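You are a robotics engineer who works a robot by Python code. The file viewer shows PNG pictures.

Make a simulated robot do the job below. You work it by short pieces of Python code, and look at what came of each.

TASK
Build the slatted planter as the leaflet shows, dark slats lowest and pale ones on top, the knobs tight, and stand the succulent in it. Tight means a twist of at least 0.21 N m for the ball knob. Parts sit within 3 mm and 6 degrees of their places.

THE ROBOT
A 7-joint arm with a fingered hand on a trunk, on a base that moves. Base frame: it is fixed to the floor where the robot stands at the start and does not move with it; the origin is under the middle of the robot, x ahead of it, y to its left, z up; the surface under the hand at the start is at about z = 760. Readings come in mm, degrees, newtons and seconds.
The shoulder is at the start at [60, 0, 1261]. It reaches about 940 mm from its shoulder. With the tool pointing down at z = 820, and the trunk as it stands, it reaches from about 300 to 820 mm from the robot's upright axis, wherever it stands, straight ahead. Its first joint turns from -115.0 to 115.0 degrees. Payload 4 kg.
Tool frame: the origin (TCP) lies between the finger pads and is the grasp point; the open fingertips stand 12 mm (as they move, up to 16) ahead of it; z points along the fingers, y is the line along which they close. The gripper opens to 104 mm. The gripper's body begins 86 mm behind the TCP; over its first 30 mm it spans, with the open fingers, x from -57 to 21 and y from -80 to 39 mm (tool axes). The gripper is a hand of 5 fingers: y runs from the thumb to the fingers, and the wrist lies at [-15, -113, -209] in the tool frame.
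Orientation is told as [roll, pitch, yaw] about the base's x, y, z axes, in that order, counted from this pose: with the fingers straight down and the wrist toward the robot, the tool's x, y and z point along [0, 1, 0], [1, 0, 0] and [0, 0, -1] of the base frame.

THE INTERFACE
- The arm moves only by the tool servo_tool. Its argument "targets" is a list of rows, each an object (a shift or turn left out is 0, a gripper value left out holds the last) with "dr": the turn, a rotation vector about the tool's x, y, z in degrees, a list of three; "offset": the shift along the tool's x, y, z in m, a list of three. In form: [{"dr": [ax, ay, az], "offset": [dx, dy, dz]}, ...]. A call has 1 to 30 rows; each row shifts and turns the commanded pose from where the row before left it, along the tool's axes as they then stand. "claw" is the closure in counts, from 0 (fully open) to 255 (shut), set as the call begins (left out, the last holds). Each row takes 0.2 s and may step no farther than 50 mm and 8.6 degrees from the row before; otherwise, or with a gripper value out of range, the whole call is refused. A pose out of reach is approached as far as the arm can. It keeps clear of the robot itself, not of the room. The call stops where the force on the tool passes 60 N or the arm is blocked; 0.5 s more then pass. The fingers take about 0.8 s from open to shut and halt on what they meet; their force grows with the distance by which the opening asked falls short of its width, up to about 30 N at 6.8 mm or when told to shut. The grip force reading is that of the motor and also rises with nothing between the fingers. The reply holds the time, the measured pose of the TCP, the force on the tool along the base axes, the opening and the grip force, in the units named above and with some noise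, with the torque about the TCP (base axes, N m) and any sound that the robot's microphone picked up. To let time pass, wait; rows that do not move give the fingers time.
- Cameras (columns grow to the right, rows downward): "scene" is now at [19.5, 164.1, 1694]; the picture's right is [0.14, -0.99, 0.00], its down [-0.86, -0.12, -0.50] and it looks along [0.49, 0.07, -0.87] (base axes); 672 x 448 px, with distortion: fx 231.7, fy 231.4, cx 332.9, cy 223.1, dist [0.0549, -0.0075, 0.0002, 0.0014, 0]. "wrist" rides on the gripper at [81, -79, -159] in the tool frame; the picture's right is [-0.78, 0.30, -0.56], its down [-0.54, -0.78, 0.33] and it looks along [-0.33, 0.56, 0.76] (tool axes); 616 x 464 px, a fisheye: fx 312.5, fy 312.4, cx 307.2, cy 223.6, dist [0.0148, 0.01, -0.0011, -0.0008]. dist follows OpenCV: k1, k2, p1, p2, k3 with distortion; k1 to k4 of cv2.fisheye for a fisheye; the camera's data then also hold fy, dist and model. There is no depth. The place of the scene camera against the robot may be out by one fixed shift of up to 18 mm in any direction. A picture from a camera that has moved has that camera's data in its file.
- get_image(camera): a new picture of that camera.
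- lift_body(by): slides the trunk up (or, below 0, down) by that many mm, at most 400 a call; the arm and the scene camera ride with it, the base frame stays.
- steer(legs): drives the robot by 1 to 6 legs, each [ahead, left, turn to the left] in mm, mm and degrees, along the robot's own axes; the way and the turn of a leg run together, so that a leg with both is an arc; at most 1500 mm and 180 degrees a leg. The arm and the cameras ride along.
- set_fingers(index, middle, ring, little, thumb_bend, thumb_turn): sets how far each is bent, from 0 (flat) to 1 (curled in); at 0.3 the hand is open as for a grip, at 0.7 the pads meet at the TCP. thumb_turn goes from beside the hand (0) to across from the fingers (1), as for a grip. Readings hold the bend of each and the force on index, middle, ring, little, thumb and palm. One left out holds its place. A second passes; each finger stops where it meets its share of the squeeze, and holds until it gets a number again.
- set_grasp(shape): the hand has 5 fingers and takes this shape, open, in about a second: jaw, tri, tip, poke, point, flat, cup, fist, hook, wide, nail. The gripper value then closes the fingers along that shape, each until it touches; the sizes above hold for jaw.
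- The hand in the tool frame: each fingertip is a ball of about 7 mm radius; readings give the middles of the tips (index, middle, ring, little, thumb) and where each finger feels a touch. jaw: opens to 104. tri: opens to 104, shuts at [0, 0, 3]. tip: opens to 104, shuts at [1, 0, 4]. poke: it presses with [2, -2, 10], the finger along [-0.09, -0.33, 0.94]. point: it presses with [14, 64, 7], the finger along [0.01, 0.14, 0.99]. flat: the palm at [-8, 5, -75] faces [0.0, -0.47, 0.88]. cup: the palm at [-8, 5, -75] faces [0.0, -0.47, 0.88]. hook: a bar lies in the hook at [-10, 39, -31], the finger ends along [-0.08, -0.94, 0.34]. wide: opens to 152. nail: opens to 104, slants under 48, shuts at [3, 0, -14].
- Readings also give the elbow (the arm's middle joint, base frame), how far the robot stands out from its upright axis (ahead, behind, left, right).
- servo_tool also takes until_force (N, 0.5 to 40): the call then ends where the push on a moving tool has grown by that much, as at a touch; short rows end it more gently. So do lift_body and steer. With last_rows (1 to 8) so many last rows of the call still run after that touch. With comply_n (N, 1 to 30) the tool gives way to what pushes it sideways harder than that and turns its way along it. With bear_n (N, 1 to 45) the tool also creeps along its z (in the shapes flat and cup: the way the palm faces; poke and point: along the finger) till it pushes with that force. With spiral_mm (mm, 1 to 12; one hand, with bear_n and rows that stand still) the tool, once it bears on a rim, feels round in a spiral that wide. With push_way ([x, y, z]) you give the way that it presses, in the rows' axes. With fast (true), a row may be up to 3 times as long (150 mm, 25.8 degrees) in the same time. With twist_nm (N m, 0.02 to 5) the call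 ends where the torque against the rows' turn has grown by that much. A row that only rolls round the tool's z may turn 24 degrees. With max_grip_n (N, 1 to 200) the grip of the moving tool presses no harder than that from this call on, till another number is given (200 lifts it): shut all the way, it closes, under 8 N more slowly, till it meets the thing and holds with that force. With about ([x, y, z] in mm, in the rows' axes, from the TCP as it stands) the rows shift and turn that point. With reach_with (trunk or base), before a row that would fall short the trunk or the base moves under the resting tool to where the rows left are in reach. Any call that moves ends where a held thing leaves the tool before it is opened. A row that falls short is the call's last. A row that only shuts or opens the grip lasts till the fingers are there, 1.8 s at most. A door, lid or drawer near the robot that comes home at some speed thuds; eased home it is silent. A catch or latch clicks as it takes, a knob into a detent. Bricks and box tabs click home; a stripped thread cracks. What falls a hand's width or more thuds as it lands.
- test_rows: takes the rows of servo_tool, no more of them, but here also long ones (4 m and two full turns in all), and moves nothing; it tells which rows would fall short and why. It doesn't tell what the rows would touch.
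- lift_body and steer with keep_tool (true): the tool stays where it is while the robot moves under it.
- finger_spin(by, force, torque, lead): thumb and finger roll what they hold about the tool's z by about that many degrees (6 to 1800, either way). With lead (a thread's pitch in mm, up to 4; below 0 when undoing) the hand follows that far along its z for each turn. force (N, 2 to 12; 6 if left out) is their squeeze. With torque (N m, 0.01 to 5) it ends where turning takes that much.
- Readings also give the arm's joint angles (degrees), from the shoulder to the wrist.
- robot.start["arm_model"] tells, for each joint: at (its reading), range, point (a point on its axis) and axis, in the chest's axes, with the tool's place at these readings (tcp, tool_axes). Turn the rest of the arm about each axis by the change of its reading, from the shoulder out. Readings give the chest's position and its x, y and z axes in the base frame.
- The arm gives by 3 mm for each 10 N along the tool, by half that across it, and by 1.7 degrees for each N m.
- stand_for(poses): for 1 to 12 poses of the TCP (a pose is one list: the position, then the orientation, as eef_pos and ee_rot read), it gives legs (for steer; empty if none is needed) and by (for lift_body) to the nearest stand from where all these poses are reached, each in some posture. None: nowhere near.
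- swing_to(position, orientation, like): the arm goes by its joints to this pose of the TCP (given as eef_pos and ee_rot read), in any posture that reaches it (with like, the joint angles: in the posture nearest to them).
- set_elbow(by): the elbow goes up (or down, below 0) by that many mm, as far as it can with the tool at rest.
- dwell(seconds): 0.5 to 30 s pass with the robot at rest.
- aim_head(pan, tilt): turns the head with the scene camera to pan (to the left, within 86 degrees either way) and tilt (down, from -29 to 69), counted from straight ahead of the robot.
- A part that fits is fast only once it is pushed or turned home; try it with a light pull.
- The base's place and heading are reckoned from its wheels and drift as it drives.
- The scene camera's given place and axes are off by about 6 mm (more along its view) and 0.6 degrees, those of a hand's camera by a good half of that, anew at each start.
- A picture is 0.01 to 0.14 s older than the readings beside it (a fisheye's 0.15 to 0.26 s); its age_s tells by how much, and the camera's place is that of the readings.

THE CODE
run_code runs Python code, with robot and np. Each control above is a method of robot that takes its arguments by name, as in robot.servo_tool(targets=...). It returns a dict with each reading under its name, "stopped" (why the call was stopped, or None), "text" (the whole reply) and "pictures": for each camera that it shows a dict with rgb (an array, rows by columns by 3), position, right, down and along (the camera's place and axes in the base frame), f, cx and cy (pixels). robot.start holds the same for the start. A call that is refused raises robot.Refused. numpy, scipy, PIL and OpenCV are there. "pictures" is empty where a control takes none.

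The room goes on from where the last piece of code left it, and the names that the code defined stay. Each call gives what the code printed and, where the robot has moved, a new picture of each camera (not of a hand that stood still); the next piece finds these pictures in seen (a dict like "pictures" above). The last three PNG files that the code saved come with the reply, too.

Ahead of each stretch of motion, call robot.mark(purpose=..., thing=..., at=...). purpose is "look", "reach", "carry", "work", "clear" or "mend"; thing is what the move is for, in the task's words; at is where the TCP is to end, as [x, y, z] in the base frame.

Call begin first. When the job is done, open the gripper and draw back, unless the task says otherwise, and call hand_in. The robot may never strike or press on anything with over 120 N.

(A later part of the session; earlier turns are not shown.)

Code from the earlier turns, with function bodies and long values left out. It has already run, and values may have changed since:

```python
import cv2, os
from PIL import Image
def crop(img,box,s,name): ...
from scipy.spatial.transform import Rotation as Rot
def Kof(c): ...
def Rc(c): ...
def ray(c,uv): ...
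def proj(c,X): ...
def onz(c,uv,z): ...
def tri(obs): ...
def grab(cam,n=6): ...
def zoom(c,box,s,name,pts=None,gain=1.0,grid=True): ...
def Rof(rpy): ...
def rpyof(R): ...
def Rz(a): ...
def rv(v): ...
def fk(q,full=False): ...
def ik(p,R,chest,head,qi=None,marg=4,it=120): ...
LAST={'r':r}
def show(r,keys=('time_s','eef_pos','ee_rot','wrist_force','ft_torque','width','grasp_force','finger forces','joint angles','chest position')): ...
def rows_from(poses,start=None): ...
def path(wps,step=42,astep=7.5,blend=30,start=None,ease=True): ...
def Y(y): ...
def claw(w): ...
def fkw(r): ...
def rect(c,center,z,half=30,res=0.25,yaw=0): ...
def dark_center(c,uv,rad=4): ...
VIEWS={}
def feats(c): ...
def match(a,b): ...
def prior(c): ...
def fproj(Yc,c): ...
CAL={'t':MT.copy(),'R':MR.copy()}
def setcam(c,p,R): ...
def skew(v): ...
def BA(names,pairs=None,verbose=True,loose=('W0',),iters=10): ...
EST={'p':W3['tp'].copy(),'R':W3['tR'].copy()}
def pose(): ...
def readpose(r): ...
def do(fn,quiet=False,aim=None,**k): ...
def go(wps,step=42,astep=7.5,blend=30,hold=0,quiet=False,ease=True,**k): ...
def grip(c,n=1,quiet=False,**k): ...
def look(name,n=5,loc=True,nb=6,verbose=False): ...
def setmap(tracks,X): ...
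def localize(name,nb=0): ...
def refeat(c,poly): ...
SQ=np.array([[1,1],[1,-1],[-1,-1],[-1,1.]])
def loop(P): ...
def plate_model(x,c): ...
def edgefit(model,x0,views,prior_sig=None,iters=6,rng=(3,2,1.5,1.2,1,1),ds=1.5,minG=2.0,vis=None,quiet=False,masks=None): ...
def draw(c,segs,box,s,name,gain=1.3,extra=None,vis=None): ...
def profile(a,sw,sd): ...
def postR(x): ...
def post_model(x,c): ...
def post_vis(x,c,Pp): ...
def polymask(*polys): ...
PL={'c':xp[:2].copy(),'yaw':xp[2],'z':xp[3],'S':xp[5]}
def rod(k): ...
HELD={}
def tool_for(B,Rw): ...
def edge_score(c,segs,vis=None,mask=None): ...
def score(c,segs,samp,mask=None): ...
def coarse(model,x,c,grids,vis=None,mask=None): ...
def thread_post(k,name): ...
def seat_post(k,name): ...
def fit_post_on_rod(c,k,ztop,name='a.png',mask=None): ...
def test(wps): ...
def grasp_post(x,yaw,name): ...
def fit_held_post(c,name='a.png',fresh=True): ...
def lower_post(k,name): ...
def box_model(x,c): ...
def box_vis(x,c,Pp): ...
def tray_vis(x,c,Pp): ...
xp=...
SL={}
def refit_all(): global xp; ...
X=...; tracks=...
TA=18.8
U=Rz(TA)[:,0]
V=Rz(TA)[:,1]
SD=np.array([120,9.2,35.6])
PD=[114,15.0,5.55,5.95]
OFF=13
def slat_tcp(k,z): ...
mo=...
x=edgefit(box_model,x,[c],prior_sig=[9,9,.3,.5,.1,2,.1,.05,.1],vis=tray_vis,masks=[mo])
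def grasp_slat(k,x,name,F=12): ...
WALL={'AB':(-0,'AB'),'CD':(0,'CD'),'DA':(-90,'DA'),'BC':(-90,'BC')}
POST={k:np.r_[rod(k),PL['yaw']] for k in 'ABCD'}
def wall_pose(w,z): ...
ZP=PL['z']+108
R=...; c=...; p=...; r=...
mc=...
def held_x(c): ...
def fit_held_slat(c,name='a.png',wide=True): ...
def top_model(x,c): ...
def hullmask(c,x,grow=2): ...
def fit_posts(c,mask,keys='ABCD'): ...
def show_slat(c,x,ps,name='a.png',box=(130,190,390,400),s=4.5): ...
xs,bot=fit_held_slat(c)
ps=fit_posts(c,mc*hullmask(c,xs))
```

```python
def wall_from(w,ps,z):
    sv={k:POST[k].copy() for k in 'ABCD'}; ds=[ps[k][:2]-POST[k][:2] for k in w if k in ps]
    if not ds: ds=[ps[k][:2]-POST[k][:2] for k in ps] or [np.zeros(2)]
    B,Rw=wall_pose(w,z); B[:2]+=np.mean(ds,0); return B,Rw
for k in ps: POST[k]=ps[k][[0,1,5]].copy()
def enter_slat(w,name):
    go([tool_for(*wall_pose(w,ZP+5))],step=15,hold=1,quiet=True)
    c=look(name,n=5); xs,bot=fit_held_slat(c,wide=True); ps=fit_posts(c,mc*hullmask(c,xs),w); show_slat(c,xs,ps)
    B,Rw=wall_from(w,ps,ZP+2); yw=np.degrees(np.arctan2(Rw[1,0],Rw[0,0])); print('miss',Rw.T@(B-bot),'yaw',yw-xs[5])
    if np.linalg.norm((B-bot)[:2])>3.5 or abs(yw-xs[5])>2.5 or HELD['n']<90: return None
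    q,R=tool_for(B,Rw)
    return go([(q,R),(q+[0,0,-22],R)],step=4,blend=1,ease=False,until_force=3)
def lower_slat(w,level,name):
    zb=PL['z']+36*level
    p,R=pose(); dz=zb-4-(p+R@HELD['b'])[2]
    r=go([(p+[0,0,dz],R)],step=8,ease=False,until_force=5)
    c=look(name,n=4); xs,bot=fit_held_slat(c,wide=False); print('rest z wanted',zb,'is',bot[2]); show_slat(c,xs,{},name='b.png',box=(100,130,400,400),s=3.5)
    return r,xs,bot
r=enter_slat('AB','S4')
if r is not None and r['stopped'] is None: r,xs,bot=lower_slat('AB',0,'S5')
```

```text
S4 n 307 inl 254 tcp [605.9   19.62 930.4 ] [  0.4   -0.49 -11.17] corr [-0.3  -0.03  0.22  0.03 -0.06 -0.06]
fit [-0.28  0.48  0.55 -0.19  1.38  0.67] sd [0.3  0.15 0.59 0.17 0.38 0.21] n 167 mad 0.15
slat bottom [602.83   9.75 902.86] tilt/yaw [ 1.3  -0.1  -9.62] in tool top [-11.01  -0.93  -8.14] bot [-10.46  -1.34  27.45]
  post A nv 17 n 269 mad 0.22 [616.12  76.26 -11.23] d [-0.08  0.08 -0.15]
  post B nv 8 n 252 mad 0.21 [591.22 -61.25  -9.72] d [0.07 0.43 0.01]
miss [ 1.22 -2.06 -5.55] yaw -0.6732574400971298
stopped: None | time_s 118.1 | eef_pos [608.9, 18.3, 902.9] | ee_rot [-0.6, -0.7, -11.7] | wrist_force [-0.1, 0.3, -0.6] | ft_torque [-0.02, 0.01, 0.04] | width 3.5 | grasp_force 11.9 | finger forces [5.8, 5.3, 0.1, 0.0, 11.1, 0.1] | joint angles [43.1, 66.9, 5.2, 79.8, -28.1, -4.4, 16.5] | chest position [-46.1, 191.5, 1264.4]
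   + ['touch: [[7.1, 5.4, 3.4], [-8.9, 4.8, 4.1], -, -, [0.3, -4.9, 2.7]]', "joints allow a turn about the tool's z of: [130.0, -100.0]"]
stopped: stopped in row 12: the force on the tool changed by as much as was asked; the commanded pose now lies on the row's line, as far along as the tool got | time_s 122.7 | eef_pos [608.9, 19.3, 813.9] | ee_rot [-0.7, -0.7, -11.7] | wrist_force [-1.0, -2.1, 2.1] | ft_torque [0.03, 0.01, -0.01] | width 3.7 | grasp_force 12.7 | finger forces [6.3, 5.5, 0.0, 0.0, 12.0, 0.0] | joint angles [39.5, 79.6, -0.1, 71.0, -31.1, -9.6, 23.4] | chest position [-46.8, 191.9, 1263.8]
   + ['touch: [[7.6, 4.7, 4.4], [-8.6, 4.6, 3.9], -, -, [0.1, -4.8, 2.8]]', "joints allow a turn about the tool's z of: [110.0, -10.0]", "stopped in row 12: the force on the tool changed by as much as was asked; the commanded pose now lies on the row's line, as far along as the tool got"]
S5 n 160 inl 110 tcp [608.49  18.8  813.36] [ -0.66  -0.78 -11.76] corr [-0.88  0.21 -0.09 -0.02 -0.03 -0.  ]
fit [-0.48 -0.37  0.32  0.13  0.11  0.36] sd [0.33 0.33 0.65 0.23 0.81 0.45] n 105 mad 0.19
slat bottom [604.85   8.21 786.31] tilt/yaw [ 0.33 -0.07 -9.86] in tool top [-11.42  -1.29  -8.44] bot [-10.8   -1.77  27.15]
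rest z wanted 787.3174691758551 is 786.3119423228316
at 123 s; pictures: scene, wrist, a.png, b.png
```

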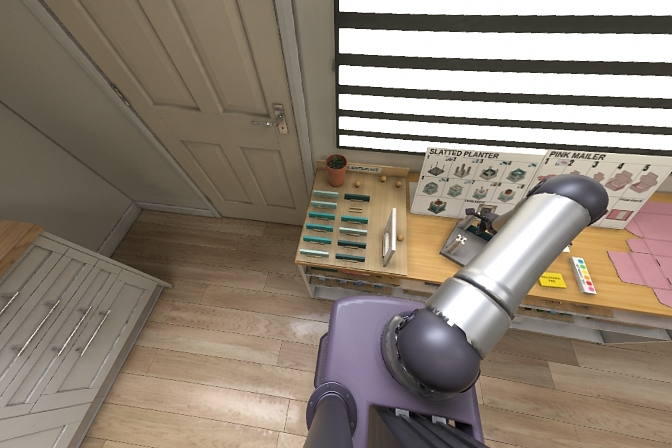

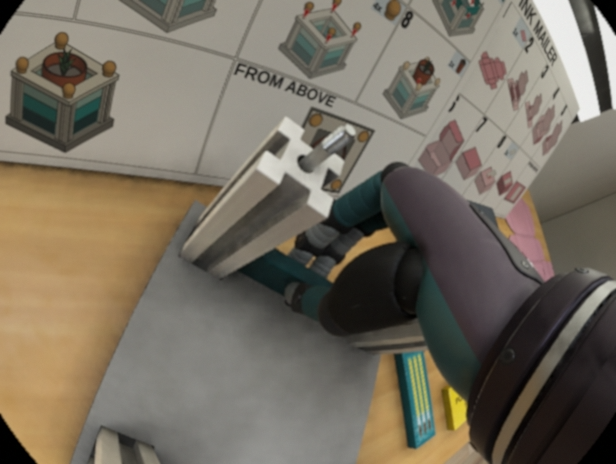

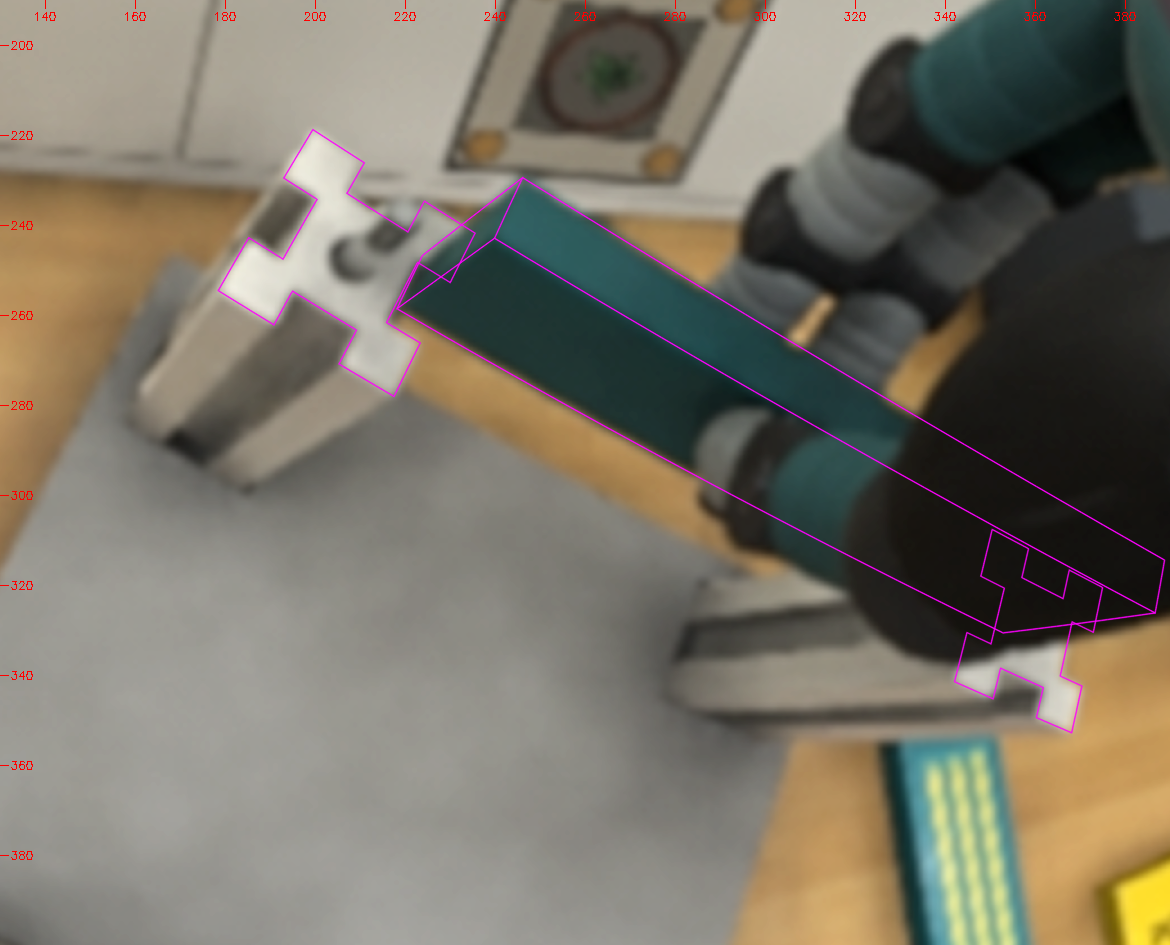

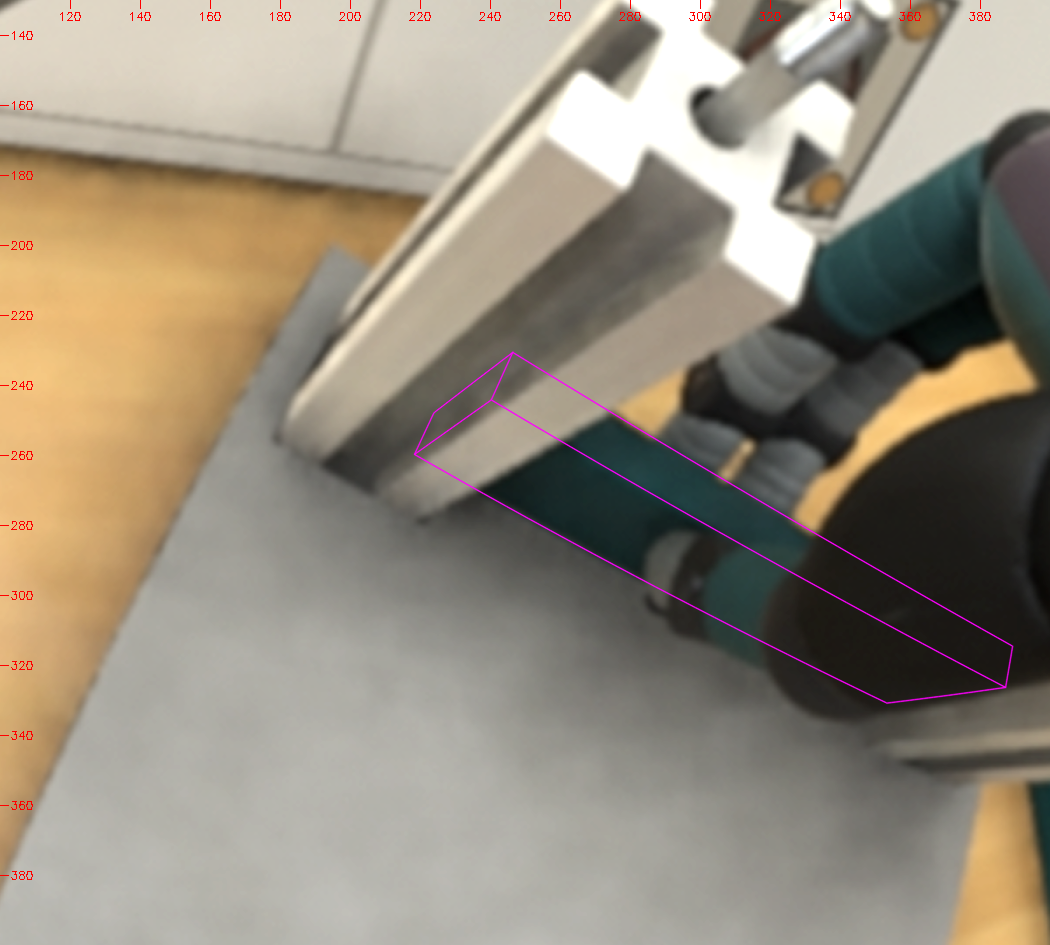

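```python
CNT=[5]
def nm():
    CNT[0]+=1; return 'S%d'%CNT[0]
def release_and_hover(k,thing,prev='slat'):
    p,R=pose(); y0=rpyof(R)[2]
    robot.mark(purpose="clear",thing=prev,at=[p[0].round(1),p[1].round(1),945])
    grip(claw(30),quiet=True)
    tg=slat_tcp(k,840)
    a=np.array([p[0],p[1],1000.]); b=np.r_[tg[:2],1000.]
    go([([p[0],p[1],935],R)],quiet=True,step=35)
    robot.mark(purpose="reach",thing=thing,at=slat_tcp(k,799.5).round(1).tolist())
    yy=lambda t:Y(y0+(TA-y0)*t)
    r=go([(a+(b-a)*0.1,yy(0.1)),(a+(b-a)*0.8,yy(0.85)),(slat_tcp(k,910),Y(TA)),(tg,Y(TA))],blend=60,claw=claw(32),step=45,astep=8.2)
    c=look(nm())
    x=coarse(box_model,SL[k],c,[(0,np.arange(-5,5.1,1)),(1,np.arange(-5,5.1,1))],tray_vis,mo)
    x=edgefit(box_model,x,[c],prior_sig=[9,9,.3,.5,.1,2,.1,.05,.1],vis=tray_vis,masks=[mo],minG=1.2); print('stored',SL[k][:3])
    u=proj(c,x[:3]+30*V)[0].round().astype(int); print('colour of top',c['rgb'][u[1],u[0]])
    assert len(LAST['e'])>90 and np.linalg.norm(x[:2]-SL[k][:2])<7
    return x
def carry_slat(w,level,thing):
    robot.mark(purpose="carry",thing=thing,at=tool_for(*wall_pose(w,PL['z']+36*level))[0].round(1).tolist())
    p,R=pose(); q,Rq=tool_for(*wall_pose(w,ZP+28)); y0=rpyof(R)[2]; y1=rpyof(Rq)[2]; yy=lambda t:Y(y0+(y1-y0)*t)
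    a=np.r_[p[:2],1003.]; b=np.r_[q[:2],1003.]
    r=go([(p+[0,0,70],R),(a+(b-a)*0.15,yy(0.15)),(a+(b-a)*0.9,yy(0.92)),(q+[0,0,22],Rq),(q,Rq)],blend=50,step=45,astep=8.2)
    c=look(nm(),n=6); xs,bot=fit_held_slat(c); ps=fit_posts(c,mc*hullmask(c,xs)); show_slat(c,xs,ps,box=(70,210,390,464),s=4,name='c.png')
    return r,ps
p,R=pose(); q,Rq=tool_for(*wall_pose('BC',ZP+28)); q2,Rq2=tool_for(*wall_pose('DA',ZP+28))
test([(p+[0,0,130],R),(slat_tcp('R0',1000),Y(TA)),(slat_tcp('R0',799),Y(TA)),(slat_tcp('R0',1000),Y(TA)),(q+[0,0,50],Rq),(q+[0,0,-140],Rq),(q+[0,0,50],Rq),(q2+[0,0,50],Rq2),(q2+[0,0,-140],Rq2)])
x=release_and_hover('R0','dark slat')
r=grasp_slat('R0',x,nm())
```

```text
every row is in reach
fingertips at the last pose, as now bent (base frame): [[564.0, 74.0, 806.0], [547.0, 77.0, 806.0], [536.0, 94.0, 875.0], [525.0, 99.0, 881.0], [560.0, 94.0, 807.0]]
stopped: None | time_s 130.7 | eef_pos [556.4, 559.8, 837.2] | ee_rot [-0.3, -0.2, 18.2] | wrist_force [0.3, -0.2, -0.3] | ft_torque [0.0, -0.02, 0.01] | width 28.9 | grasp_force 0.1 | finger forces [0.0, 0.0, 0.1, 0.0, 0.1, 0.1] | joint angles [-25.6, 78.9, -17.4, 69.4, -8.6, -1.7, 36.7] | chest position [-46.9, 193.6, 1263.8]
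   + ["joints allow a turn about the tool's z of: [80.0, -100.0]"]
S6 n 8 inl 3 tcp [555.72 560.21 837.7 ] [-0.35 -0.21 18.25] corr [-0.27  0.62 -0.42  0.01  0.   -0.01]
fit [558.31 548.81 807.48   0.03   0.01  18.68 120.     9.19  35.6 ] sd [0.15 0.13 0.29 0.33 0.09 0.17 0.1  0.04 0.1 ] n 154 mad 0.09
stored [557.94 549.85 807.5 ]
colour of top [30 48 46]
S7 n 12 inl 4 tcp [555.4  561.59 799.93] [ 0.11 -0.04 18.76] corr [-0.16 -0.21  0.28 -0.    0.01  0.02]
slat top in tool [-11.92  -1.63  -7.55]
stopped: None | time_s 134.4 | eef_pos [553.9, 560.9, 800.9] | ee_rot [0.1, -0.1, 18.8] | wrist_force [0.6, -0.3, 0.3] | ft_torque [0.0, 0.01, 0.03] | width 7.0 | grasp_force 12.1 | finger forces [6.1, 5.6, 0.0, 0.0, 10.6, 0.0] | joint angles [-25.3, 84.3, -17.4, 65.4, -7.7, -3.2, 36.8] | chest position [-46.7, 193.7, 1263.8]
   + ['mean force: [0.35, -0.09, -0.08]', 'touch: [[9.2, 4.9, 4.3], [-8.4, 4.9, 3.8], -, -, [0.0, -4.3, 2.1]]', "joints allow a turn about the tool's z of: [80.0, -30.0]"]
[[9.0, 9.3, 4.1], [-9.0, 10.3, 3.7], [-24.5, -6.8, -61.0], [-36.2, -6.6, -66.9], [0.0, -10.1, 2.8]]
at 134 s; pictures: scene, wrist
```

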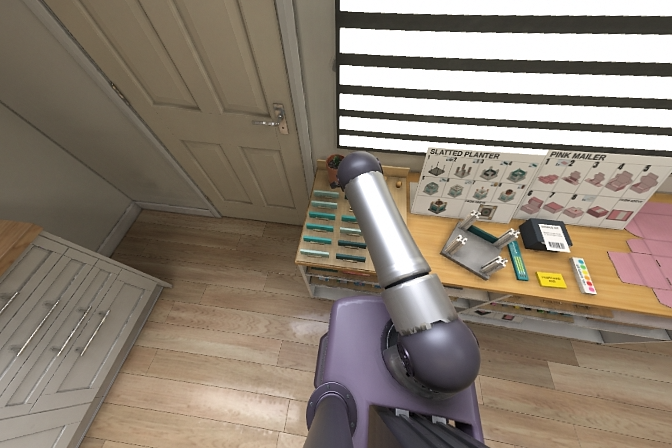

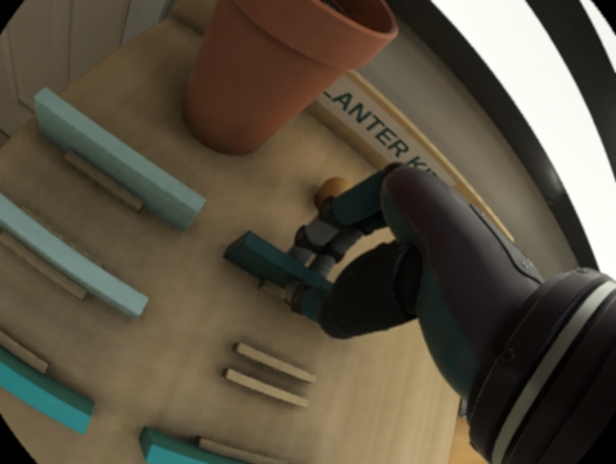

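```python
r,ps=carry_slat('BC',0,'dark slat')
```

```text
stopped: None | time_s 139.4 | eef_pos [538.2, -53.6, 952.3] | ee_rot [-0.1, 0.0, -99.9] | wrist_force [0.1, -0.4, 0.3] | ft_torque [0.01, 0.0, 0.02] | width 5.5 | grasp_force 12.0 | finger forces [5.5, 5.3, 0.0, 0.0, 11.0, 0.1] | joint angles [7.7, 75.6, -48.6, 73.2, 14.7, 42.3, 82.7] | chest position [-46.6, 191.9, 1263.5]
   + ['touch: [[8.4, 4.6, 3.9], [-9.6, 5.0, 4.2], -, -, [0.4, -5.0, 3.3]]', "joints allow a turn about the tool's z of: [80.0, -210.0]"]
S8 n 16 inl 0 tcp [537.05 -53.51 951.22] [ -0.11   0.07 -99.92] corr [-0.23  0.05 -0.23  0.01 -0.02  0.01]
fit [-1.48 -0.29  0.79 -1.56 -0.4   0.45] sd [0.32 0.14 0.63 0.17 0.34 0.21] n 155 mad 0.19
slat bottom [524.88 -50.58 924.09] tilt/yaw [ -1.33   0.86 -99.5 ] in tool top [-12.13  -1.7   -8.43] bot [-12.44  -0.75  27.15]
  post A nv 18 n 111 mad 0.21 [616.58  75.17 -10.47] d [ 0.39 -1.02  0.62]
  post B nv 18 n 78 mad 0.36 [590.85 -62.9  -10.52] d [-0.31 -1.21 -0.79]
  post C nv 8 n 122 mad 0.21 [456.48 -38.14  -3.66] d [ 2.47 -0.76  6.51]
at 139 s; pictures: scene, wrist, c.png
```

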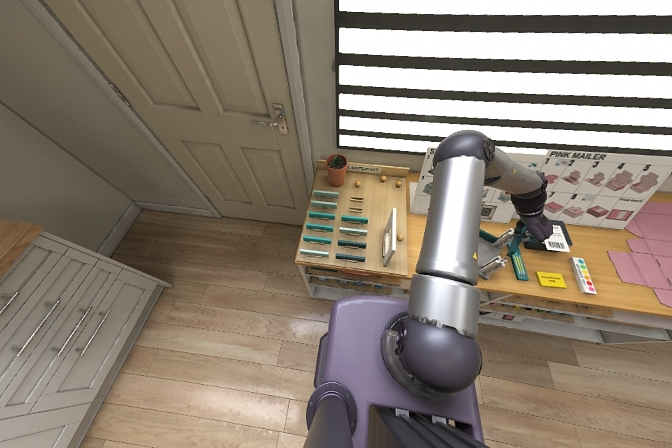

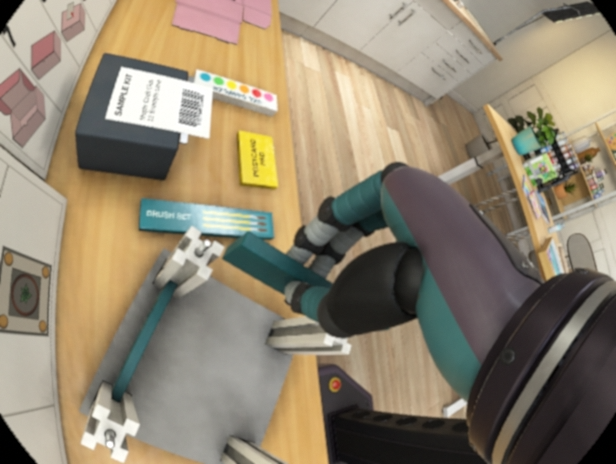

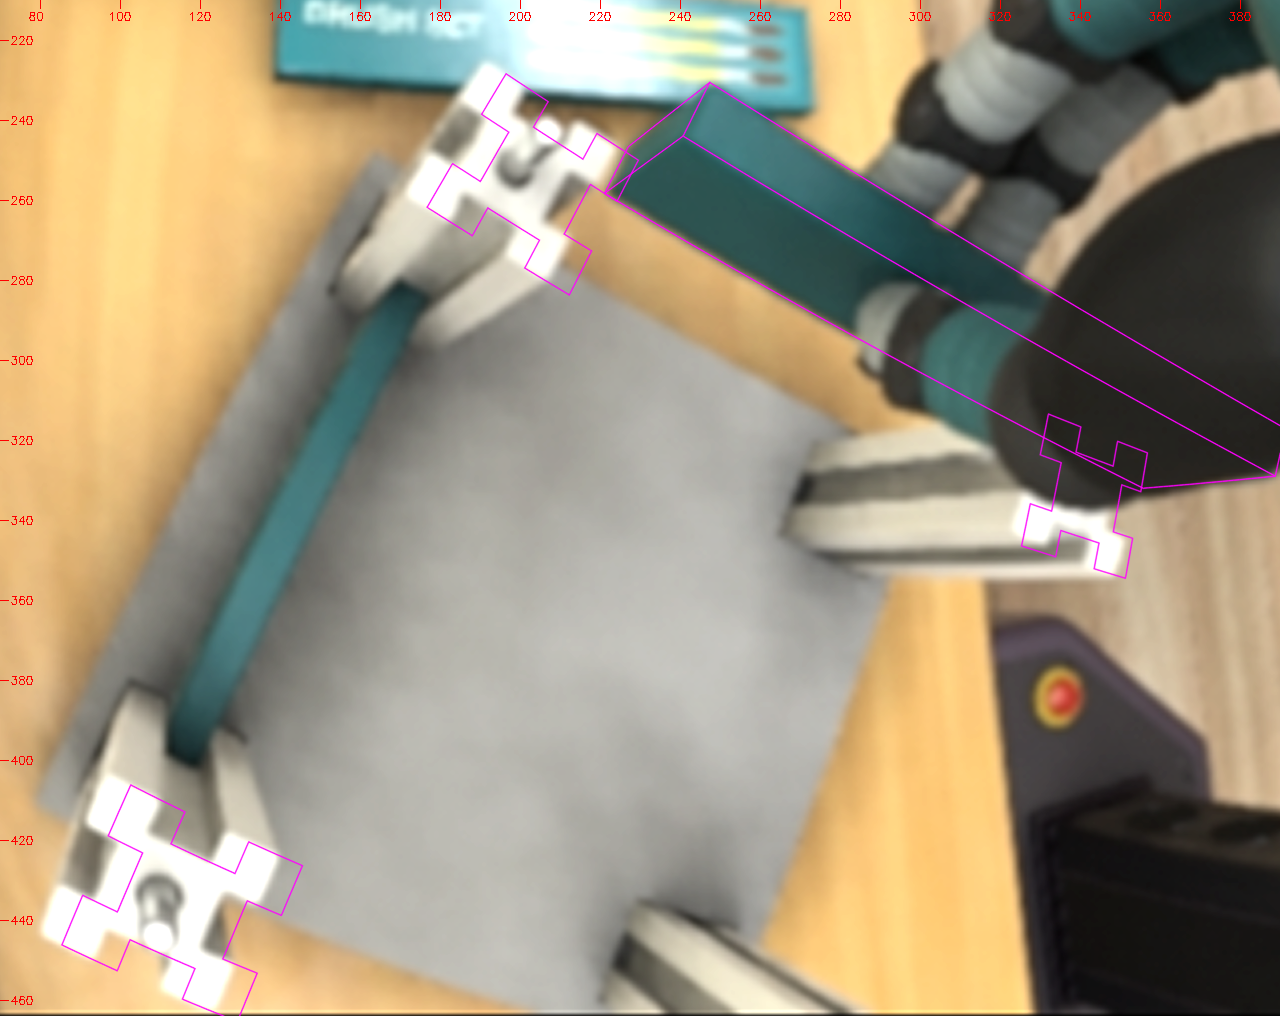

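```python
PROF=profile(*PD[1:])
def planter_model(d,c):
    Rm=Rz(d[3]); C=np.r_[PL['c'],0]; T=lambda P:(P-C)@Rm.T+C+d[:3]; segs=[]
    for k in 'ABCD':
        segs+=loop(T(np.r_[POST[k][:2],ZP]+np.c_[PROF,np.zeros(20)]@Rz(POST[k][2]).T))
    segs+=loop(T(np.r_[PL['c'],PL['z']]+np.c_[SQ*93.8,np.zeros(4)]@Rz(PL['yaw']).T))
    return segs
def planter_vis(d,c,P):
    ok=np.ones(len(P),bool); lo=P[:,2]<ZP-20
    if lo.any():
        q=P[lo]; dr=c['position']-q; zz=np.linspace(PL['z']+2,ZP,28); s=q[:,None]+dr[:,None]*((zz[None]-q[:,2:3])/dr[:,2:3])[...,None]
        l=(s[...,:2]-PL['c']-d[:2])@Rz(PL['yaw']+d[3])[:2,:2]; a=np.abs(l); ins=(a.max(2)<87)
        ok[lo]=~ins.any(1)
    return ok
def loc_planter(c,mask,wide=True):
    d=np.zeros(4)
    if wide: d=coarse(planter_model,d,c,[(0,np.arange(-6,6.1,1)),(1,np.arange(-6,6.1,1))],planter_vis,mask)
    d=edgefit(planter_model,d,[c],prior_sig=[9,9,2,1],vis=planter_vis,masks=[mask],iters=6,rng=(2.5,2,1.5,1,1,1))
    Rm=Rz(d[3]); C=np.r_[PL['c'],0]
    setcam(c,(c['tp']-C-d[:3])@Rm+C,Rm.T@c['tR']); EST['p'],EST['R']=c['tp'].copy(),c['tR'].copy()
    return d
c=VIEWS['S8']; d=loc_planter(c,mc*hullmask(c,held_x(c))); xs,bot=fit_held_slat(c); ps=fit_posts(c,mc*hullmask(c,xs)); show_slat(c,xs,ps,box=(70,210,390,464),s=4,name='c.png')
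for k in ('S3','S4'):
    cc=dict(VIEWS[k]); e=EST.copy(); print(k); loc_planter(cc,mc*hullmask(cc,held_x(cc))); EST.update(e)
```

```text
fit [ 4.48 -1.93  0.52  0.  ] sd [0.03 0.04 0.09 0.02] n 439 mad 0.16
fit [-0.33  0.13  0.72 -0.13 -0.01 -0.07] sd [0.3  0.13 0.63 0.17 0.34 0.2 ] n 156 mad 0.17
slat bottom [520.58 -48.36 924.28] tilt/yaw [ -1.46   0.89 -99.55] in tool top [-11.99  -2.1   -9.14] bot [-12.31  -1.07  26.45]
  post A nv 19 n 290 mad 0.16 [616.12  76.22 -10.14] d [-0.08  0.03  0.94]
  post B nv 18 n 278 mad 0.14 [591.14 -61.74 -10.38] d [-0.02 -0.06 -0.65]
  post C nv 8 n 274 mad 0.26 [454.26 -37.18  -9.33] d [0.24 0.2  0.84]
S3
fit [ 0.02  0.05 -0.08  0.  ] sd [0.04 0.03 0.08 0.02] n 449 mad 0.11
S4
fit [ 0.14  0.09 -0.48  0.02] sd [0.04 0.03 0.08 0.02] n 424 mad 0.15
at 139 s; pictures: c.png
```

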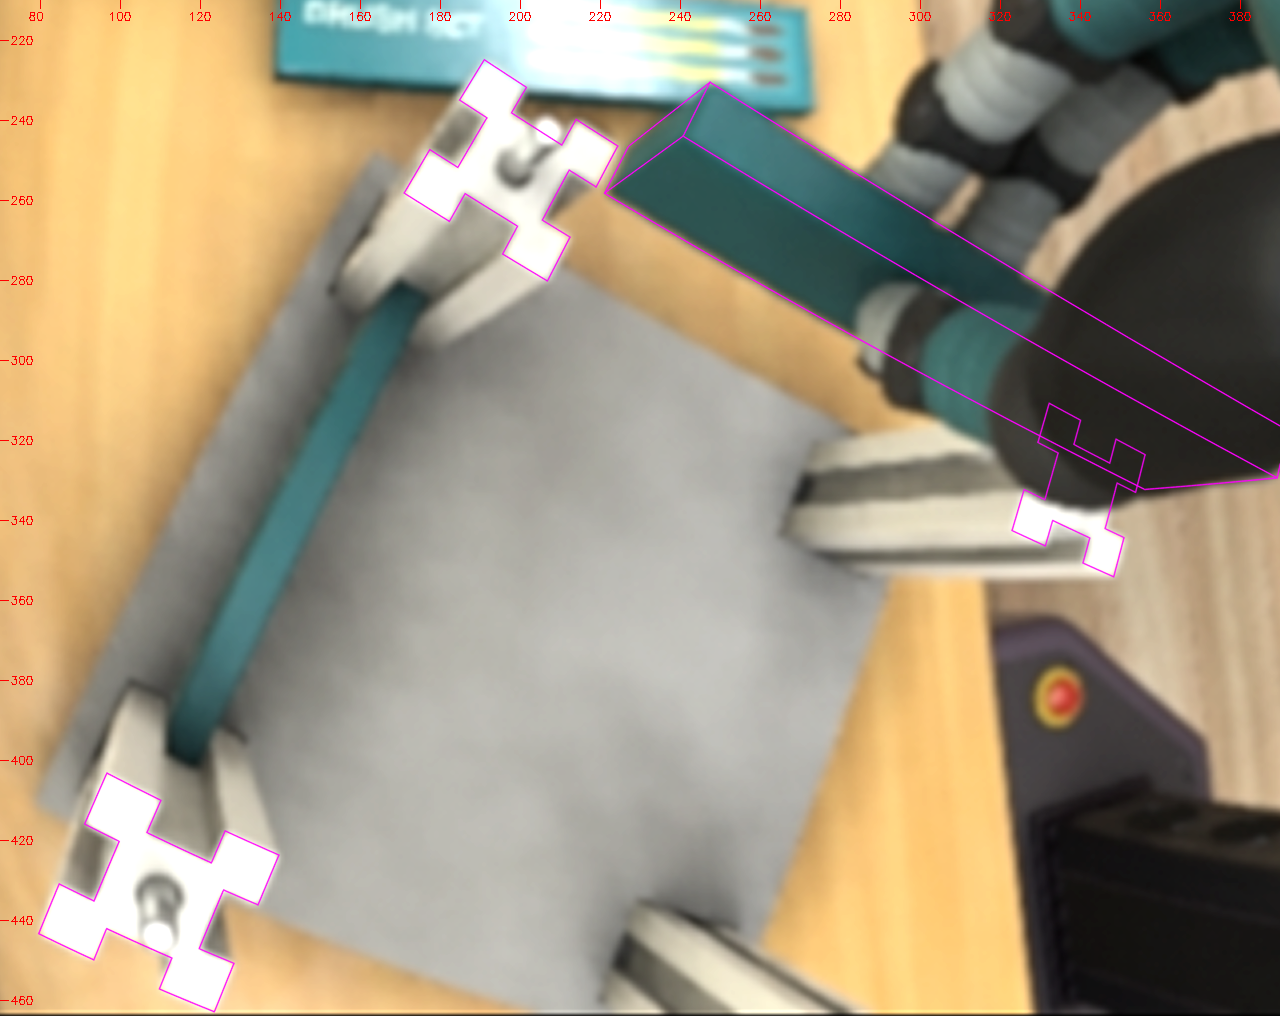

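```python
SD=np.array([120,9.2,36.]); BIAS={'BC':np.array([4.4,-1.9,0.5]),'DA':np.array([3.,-1.5,0.5]),'AB':np.zeros(3),'CD':np.zeros(3)}
POST['C']=ps['C'][[0,1,5]].copy(); POST['C'][2]=-10.2
_fhs=fit_held_slat
def fit_held_slat(c,wide=True):
    t=HELD['top']; cam=CAL['t']; HELD['top']=cam+(t-cam)*(HELD['z0']-cam[2])/(t[2]-cam[2]) if False else t
    p,R=c['tp'],c['tR']; x0=held_x(c); Rb=postR(x0); dz0=HELD['top'][2]-HELD['z0']
    def tox(d):
        Rw=Rb@rv([d[4],0,0])@rv([0,d[3],0])@Rz(d[5]); yaw=np.degrees(np.arctan2(Rw[1,0],Rw[0,0])); tl=np.degrees(Rot.from_matrix(Rw@Rz(yaw).T).as_rotvec())
        piv=np.array([0,OFF,-12.]); t=x0[:3]+Rb@(piv+d[:3]+[0,0,dz0])-Rw@piv
        return np.array([*t,tl[0],tl[1],yaw,*SD])
    mod=lambda d,c:box_model(tox(d),c); vis=lambda d,c,P:box_vis(tox(d),c,P)
    d=np.zeros(6)
    if wide: d=coarse(mod,d,c,[(0,np.arange(-2,2.1,1)),(1,[-1.5,0,1.5]),(3,np.arange(-9,9.1,3)),(5,np.arange(-8,8.1,1.33))],vis,mc)
    d=edgefit(mod,d,[c],prior_sig=[3,3,0.35,9,1.0,9],vis=vis,masks=[mc],iters=7,rng=(3,3,2,1.5,1.2,1,1),minG=1.2,quiet=True); x=tox(d)
    Rw=postR(x); bot=x[:3]-SD[2]*Rw[:,2]
    HELD.update(top=R.T@(x[:3]-p),R=R.T@Rw,b=R.T@(bot-p),n=len(LAST['e'])); print('slat n',HELD['n'],'mad',np.median(np.abs(LAST['e'])).round(2),'bottom',bot,'tilt/yaw',x[3:6],'in tool top',HELD['top'],'bot',HELD['b'])
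    return x,bot
def look_slat(n=5,name='a.png',keys='ABCD',box=(130,190,390,400),s=4.2):
    c=look(nm(),n=n); d=loc_planter(c,mc*hullmask(c,held_x(c))); xs,bot=fit_held_slat(c); ps=fit_posts(c,mc*hullmask(c,xs),keys)
    if name: show_slat(c,xs,ps,name=name,box=box,s=s)
    return c,xs,bot,ps,d
def enter_slat(w):
    go([tool_for(*wall_pose(w,ZP+5))],step=15,hold=1,quiet=True)
    c,xs,bot,ps,d=look_slat(keys=w)
    B,Rw=wall_from(w,ps,ZP+2); yw=np.degrees(np.arctan2(Rw[1,0],Rw[0,0])); print('miss',Rw.T@(B-bot),'yaw',yw-xs[5])
    if np.linalg.norm((B-bot)[:2])>3.5 or abs(yw-xs[5])>2.5 or HELD['n']<90: return None
    q,R=tool_for(B,Rw)
    r=go([(q,R),(q+[0,0,-22],R)],step=4,blend=1,ease=False,until_force=3); LAST['aim']=(q+[0,0,-22],R); return r
def lower_slat(w,level):
    zb=PL['z']+36*level
    p,R=pose(); dz=zb-4.5-(p+R@HELD['b'])[2]
    r=go([(p+[0,0,dz],R)],step=8,ease=False,until_force=5)
    c=look(nm(),n=3); zz=(c['tp']+c['tR']@HELD['b'])[2]-BIAS[w][2]; print('rest z wanted',round(zb,1),'is',zz.round(1))
    return r,zz-zb
def carry_slat(w,level,thing):
    robot.mark(purpose="carry",thing=thing,at=tool_for(*wall_pose(w,PL['z']+36*level))[0].round(1).tolist())
    p,R=pose(); q,Rq=tool_for(*wall_pose(w,ZP+28)); q=q+BIAS[w]; y0=rpyof(R)[2]; y1=rpyof(Rq)[2]; yy=lambda t:Y(y0+(y1-y0)*t)
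    a=np.r_[p[:2],1003.]; b=np.r_[q[:2],1003.]
    r=go([(p+[0,0,70],R),(a+(b-a)*0.15,yy(0.15)),(a+(b-a)*0.9,yy(0.92)),(q+[0,0,22],Rq),(q,Rq)],blend=50,step=45,astep=8.2)
    c,xs,bot,ps,d=look_slat(n=6,name=None); BIAS[w]=d[:3].copy()
    return r,ps
HELD['z0']=-7.6; HELD['top']=np.array([-11.9,-1.3,-7.6])
xs,bot=fit_held_slat(VIEWS['S8'])
r=enter_slat('BC')
if r is not None and r['stopped'] is None: r,e=lower_slat('BC',0)
```

```text
slat n 154 mad 0.2 bottom [520.13 -49.02 922.57] tilt/yaw [ -1.44   0.97 -99.52] in tool top [-12.26  -1.38  -7.82] bot [-12.63  -0.34  28.16]
S9 n 20 inl 0 tcp [537.39 -51.94 928.8 ] [   0.4     1.52 -100.64] corr [-1.28  0.26 -0.68 -0.   -0.05  0.01]
fit [ 3.18 -1.06 -0.2  -0.01] sd [0.03 0.04 0.08 0.02] n 431 mad 0.17
slat n 170 mad 0.18 bottom [522.08 -47.36 900.8 ] tilt/yaw [   0.01    0.13 -100.39] in tool top [-12.45  -1.43  -7.85] bot [-12.78  -0.46  28.13]
  post B nv 17 n 296 mad 0.22 [591.15 -61.71 -10.18] d [-0.01 -0.03 -0.44]
  post C nv 6 n 229 mad 0.25 [454.52 -37.21  -8.86] d [ 0.26 -0.04  1.34]
miss [ 1.93  1.11 -3.48] yaw 0.24163831410312753
stopped: None | time_s 142.3 | eef_pos [538.5, -54.5, 903.7] | ee_rot [0.4, 1.4, -100.0] | wrist_force [-0.7, -0.9, -0.3] | ft_torque [-0.03, 0.0, -0.03] | width 5.5 | grasp_force 12.4 | finger forces [5.5, 5.5, 0.1, 0.0, 10.9, 0.0] | joint angles [9.9, 80.6, -46.4, 70.0, 16.5, 39.8, 84.3] | chest position [-46.6, 191.8, 1263.6]
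   + ['touch: [[8.7, 5.0, 4.1], [-8.8, 4.8, 3.6], -, -, [0.1, -5.2, 3.3]]', "joints allow a turn about the tool's z of: [70.0, -90.0]"]
stopped: None | time_s 146.4 | eef_pos [539.6, -53.8, 812.9] | ee_rot [0.5, 1.4, -100.0] | wrist_force [-0.2, -0.2, 3.4] | ft_torque [0.01, 0.0, -0.02] | width 5.6 | grasp_force 11.8 | finger forces [6.0, 6.1, 0.0, 0.0, 11.4, 0.0] | joint angles [12.2, 92.4, -45.1, 61.1, 17.9, 37.7, 89.8] | chest position [-46.9, 191.8, 1263.7]
   + ['touch: [[9.3, 5.4, 3.1], [-8.6, 4.9, 4.5], -, -, [1.4, -5.5, 3.6]]', "joints allow a turn about the tool's z of: [50.0, -90.0]"]
S10 n 4 inl 0 tcp [538.98 -53.78 812.82] [   0.5     1.46 -100.11] corr [0. 0. 0. 0. 0. 0.]
rest z wanted 787.3 is 784.1
at 146 s; pictures: scene, wrist, a.png
```

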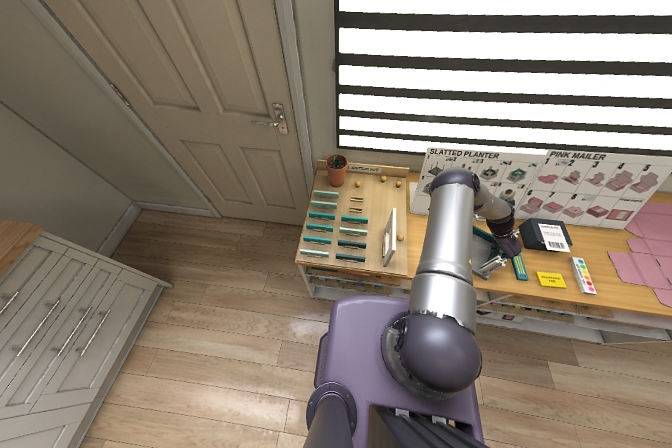

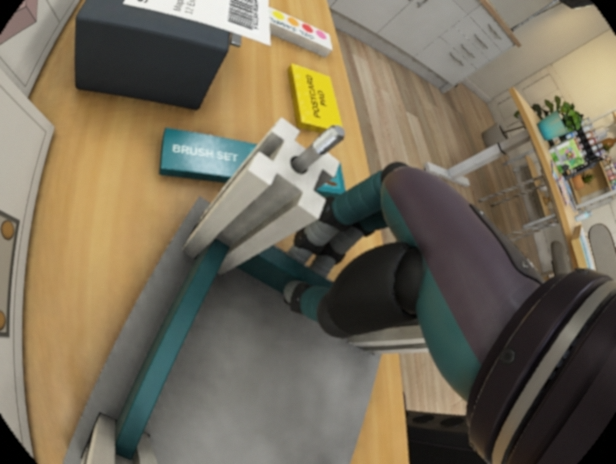

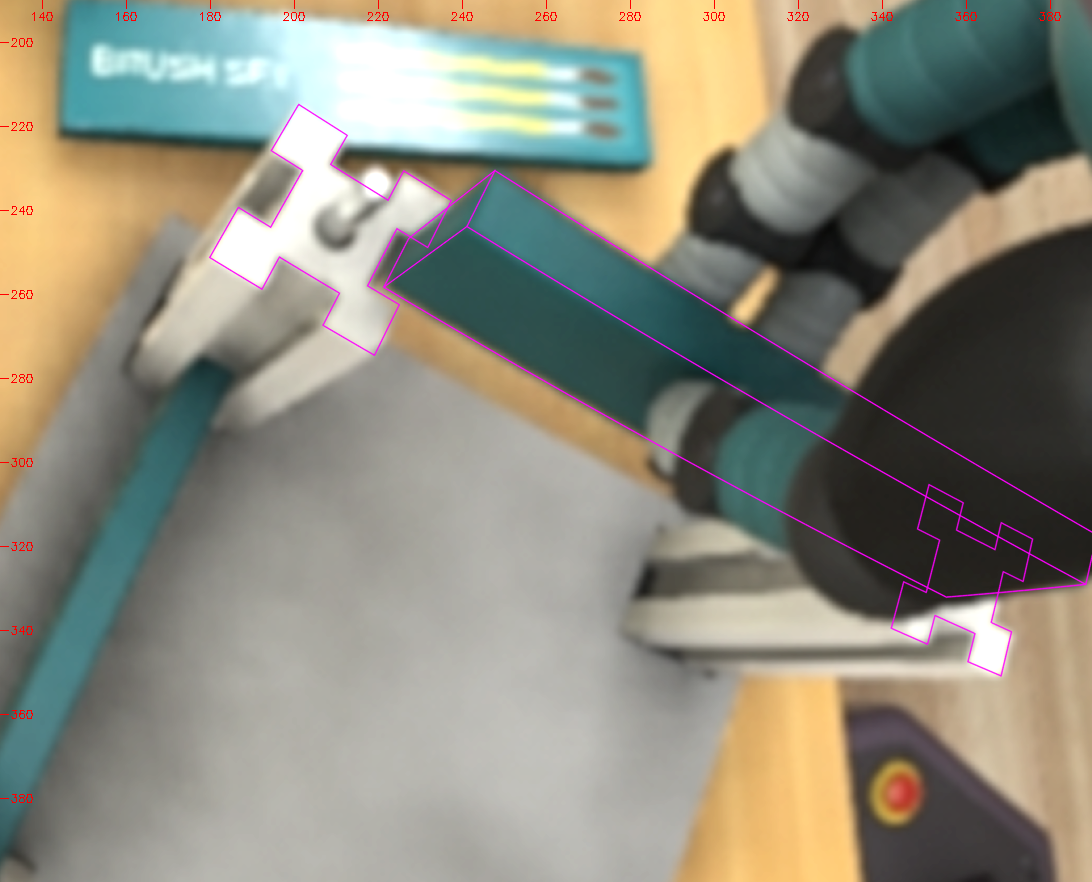

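```python
def carry_slat(w,level,thing,t0=0.06,zc=1012.):
    robot.mark(purpose="carry",thing=thing,at=tool_for(*wall_pose(w,PL['z']+36*level))[0].round(1).tolist())
    p,R=pose(); q,Rq=tool_for(*wall_pose(w,ZP+28)); q=q+BIAS[w]; y0=rpyof(R)[2]; y1=rpyof(Rq)[2]; yy=lambda t:Y(y0+(y1-y0)*t)
    a=np.r_[p[:2],zc]; b=np.r_[q[:2],zc-8]
    r=go([(p+[0,0,70],R),(a+(b-a)*t0,yy(0.1)),(a+(b-a)*0.9,yy(0.92)),(q+[0,0,22],Rq),(q,Rq)],blend=50,step=45,astep=8.2,quiet=True)
    assert r['stopped'] is None and 2<r['width']<12, r['text']
    c,xs,bot,ps,d=look_slat(n=6,name=None); BIAS[w]=d[:3].copy()
    return r,ps
def one_slat(k,w,level,thing,prev):
    x=release_and_hover(k,thing,prev)
    r=grasp_slat(k,x,nm()); HELD['z0']=HELD['top'][2]
    assert 2<r['width']<12
    r,ps=carry_slat(w,level,thing)
    assert HELD['n']>90
    r=enter_slat(w)
    if r is not None and r['stopped'] is None: return lower_slat(w,level)
    return r,None
r,e=one_slat('R4','DA',0,'dark slat','dark slat')
```

```text
stopped: None | time_s 155.4 | eef_pos [319.2, 483.5, 837.0] | ee_rot [-0.1, 0.0, 18.4] | wrist_force [-0.5, 0.4, 0.4] | ft_torque [-0.01, 0.01, 0.01] | width 32.1 | grasp_force 0.0 | finger forces [0.0, 0.0, 0.0, 0.0, 0.0, 0.1] | joint angles [-58.7, 75.9, -29.6, 115.6, 3.3, -31.6, 53.9] | chest position [-47.8, 195.1, 1265.1]
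   + ["joints allow a turn about the tool's z of: [190.0, -320.0]"]
S11 n 67 inl 51 tcp [319.41 482.99 837.62] [-0.21  0.02 18.36] corr [ 0.06 -0.23  0.3  -0.01 -0.02 -0.  ]
fit [322.55 470.69 807.52   0.36  -0.01  18.71 120.     9.22  35.6 ] sd [0.15 0.1  0.29 0.26 0.09 0.14 0.1  0.04 0.1 ] n 156 mad 0.08
stored [322.83 470.86 807.5 ]
colour of top [35 60 63]
S12 n 51 inl 37 tcp [318.81 481.74 801.34] [-0.28  0.08 18.88] corr [-0.18 -0.59 -0.51  0.02  0.02  0.03]
slat top in tool [-12.27   0.15  -6.16]
stopped: None | time_s 158.5 | eef_pos [320.1, 482.0, 800.2] | ee_rot [-0.2, 0.0, 18.9] | wrist_force [1.3, 1.0, 0.2] | ft_torque [0.02, 0.0, 0.01] | width 6.6 | grasp_force 12.2 | finger forces [7.3, 5.3, 0.1, 0.1, 11.1, 0.0] | joint angles [-58.1, 82.2, -28.2, 111.3, 6.1, -33.3, 53.5] | chest position [-47.5, 195.3, 1265.1]
   + ['mean force: [0.23, 0.19, 0.18]', 'touch: [[9.0, 4.4, 4.9], [-9.3, 3.7, 3.9], -, -, [-0.7, -6.0, 1.9]]', "joints allow a turn about the tool's z of: [190.0, -170.0]"]
[[8.9, 8.4, 3.0], [-9.3, 9.4, 4.0], [-24.5, -7.0, -58.5], [-36.8, -8.2, -64.8], [0.0, -11.9, 2.1]]
S13 n 58 inl 31 tcp [559.5   85.67 950.74] [ -0.29   0.2  -99.93] corr [-3.83 -0.05 -0.46 -0.01 -0.07  0.02]
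fit [ 1.12 -0.01 -0.35  0.05] sd [0.05 0.06 0.12 0.03] n 445 mad 0.19
slat n 173 mad 0.21 bottom [546.73  88.45 921.44] tilt/yaw [ -1.47  -0.23 -97.63] in tool top [-12.34  -1.62  -6.26] bot [-11.86  -0.62  29.72]
  post A nv 18 n 294 mad 0.16 [616.18  75.88 -10.26] d [-0.01 -0.31  0.82]
  post B nv 20 n 378 mad 0.21 [592.13 -61.44  -9.8 ] d [ 0.98  0.24 -0.07]
  post D nv 8 n 253 mad 0.23 [478.85 100.15  -9.2 ] d [ 0.11 -0.37  1.55]
S14 n 42 inl 11 tcp [561.34  84.78 928.25] [  -0.6     1.58 -102.47] corr [-3.44  0.09 -0.76 -0.02 -0.04  0.02]
fit [ 2.25 -0.21 -1.36  0.08] sd [0.05 0.06 0.12 0.03] n 456 mad 0.28
slat n 159 mad 0.19 bottom [547.29  89.16 900.24] tilt/yaw [   0.14    0.25 -100.34] in tool top [-12.42  -1.65  -6.45] bot [-12.21  -0.71  29.53]
  post D nv 6 n 205 mad 0.19 [478.22 100.46 -10.12] d [-0.53 -0.06  0.63]
  post A nv 17 n 304 mad 0.16 [615.95  75.86 -10.38] d [-0.24 -0.33  0.71]
miss [ 1.02 -0.03 -2.92] yaw 0.30077758119210785
stopped: stopped in row 7: the force on the tool changed by as much as was asked; the commanded pose now lies on the row's line, as far along as the tool got | time_s 166.8 | eef_pos [564.8, 83.0, 914.5] | ee_rot [-0.6, 1.7, -102.4] | wrist_force [2.7, -0.5, 0.2] | ft_torque [0.0, 0.05, 0.05] | width 5.0 | grasp_force 11.5 | finger forces [6.4, 4.7, 0.0, 0.1, 10.9, 0.0] | joint angles [-6.1, 83.1, -52.7, 67.9, 24.6, 53.5, 92.3] | chest position [-45.2, 193.2, 1264.7]
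   + ['touch: [[8.2, 2.8, 4.6], [-9.1, 4.2, 4.2], -, -, [1.0, -6.0, 2.6]]', "joints allow a turn about the tool's z of: [80.0, -260.0]", "stopped in row 7: the force on the tool changed by as much as was asked; the commanded pose now lies on the row's line, as far along as the tool got"]
at 167 s; pictures: scene, wrist, a.png
```

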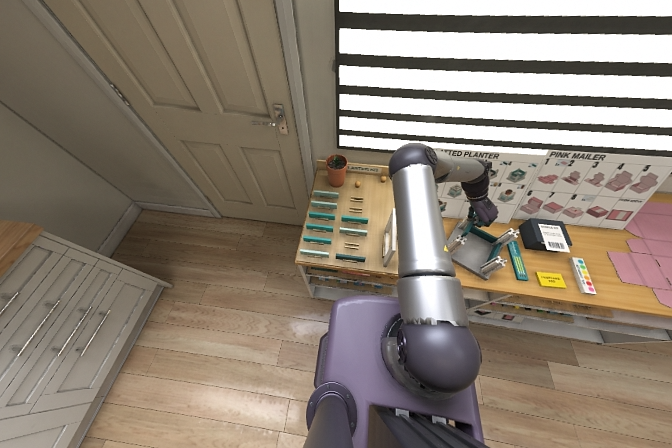

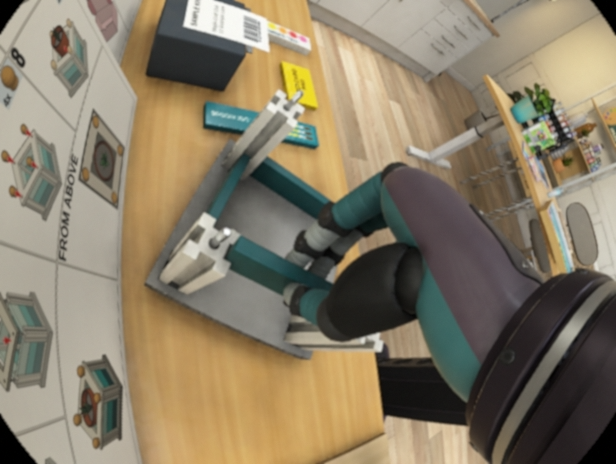

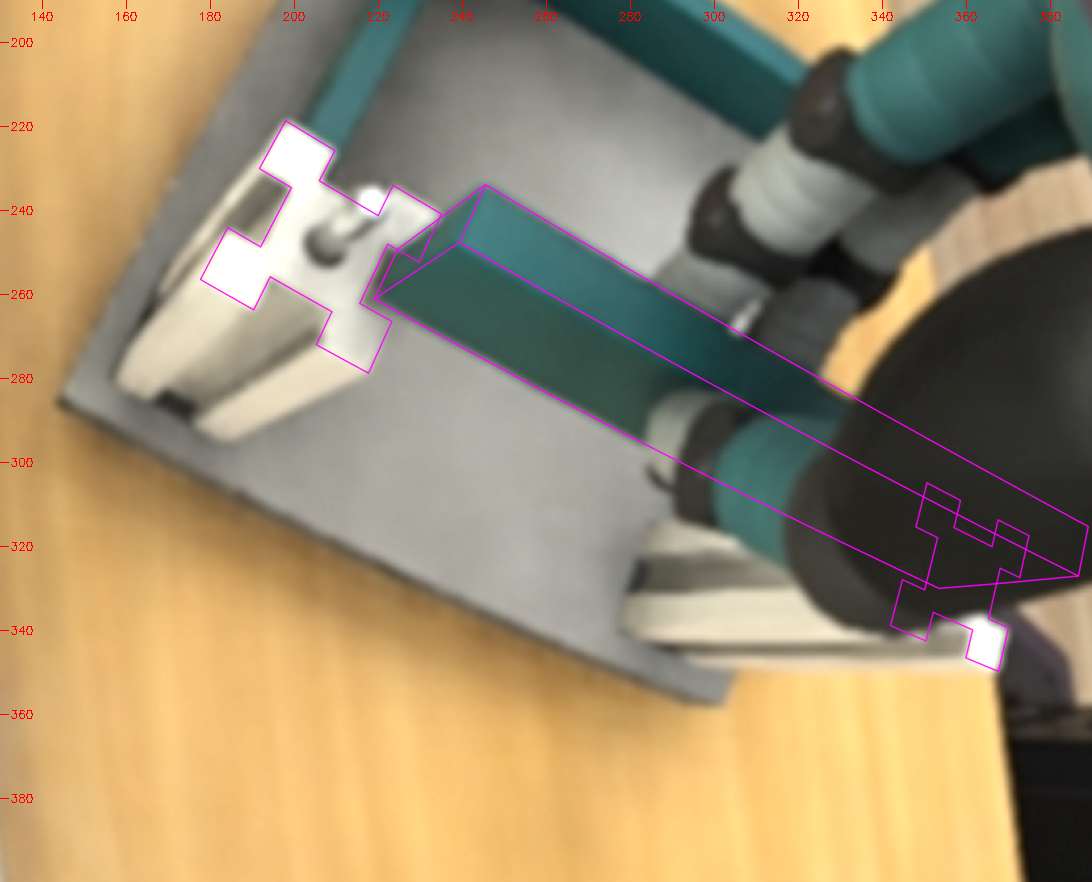

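```python
c,xs,bot,ps,d=look_slat(keys='DA')
B,Rw=wall_from('DA',ps,bot[2]); print(Rw.T@(B-bot))
zoom(c,(150,190,400,380),5,'b.png',gain=1.2)
```

```text
S15 n 18 inl 0 tcp [564.05  83.15 914.53] [  -0.66    1.68 -102.35] corr [-0.26  0.04  0.09  0.   -0.01  0.  ]
fit [ 5.52 -0.94  0.85  0.2 ] sd [0.05 0.06 0.12 0.03] n 447 mad 0.34
slat n 65 mad 0.38 bottom [548.8   95.52 885.24] tilt/yaw [  10.16    0.74 -109.12] in tool top [-10.46  -3.19  -6.78] bot [-11.88  -8.24  28.83]
  post A nv 15 n 323 mad 0.16 [615.9   75.77 -10.51] d [-0.29 -0.41  0.58]
[ 7.75 -0.28  0.  ]
at 167 s; pictures: a.png, b.png
```

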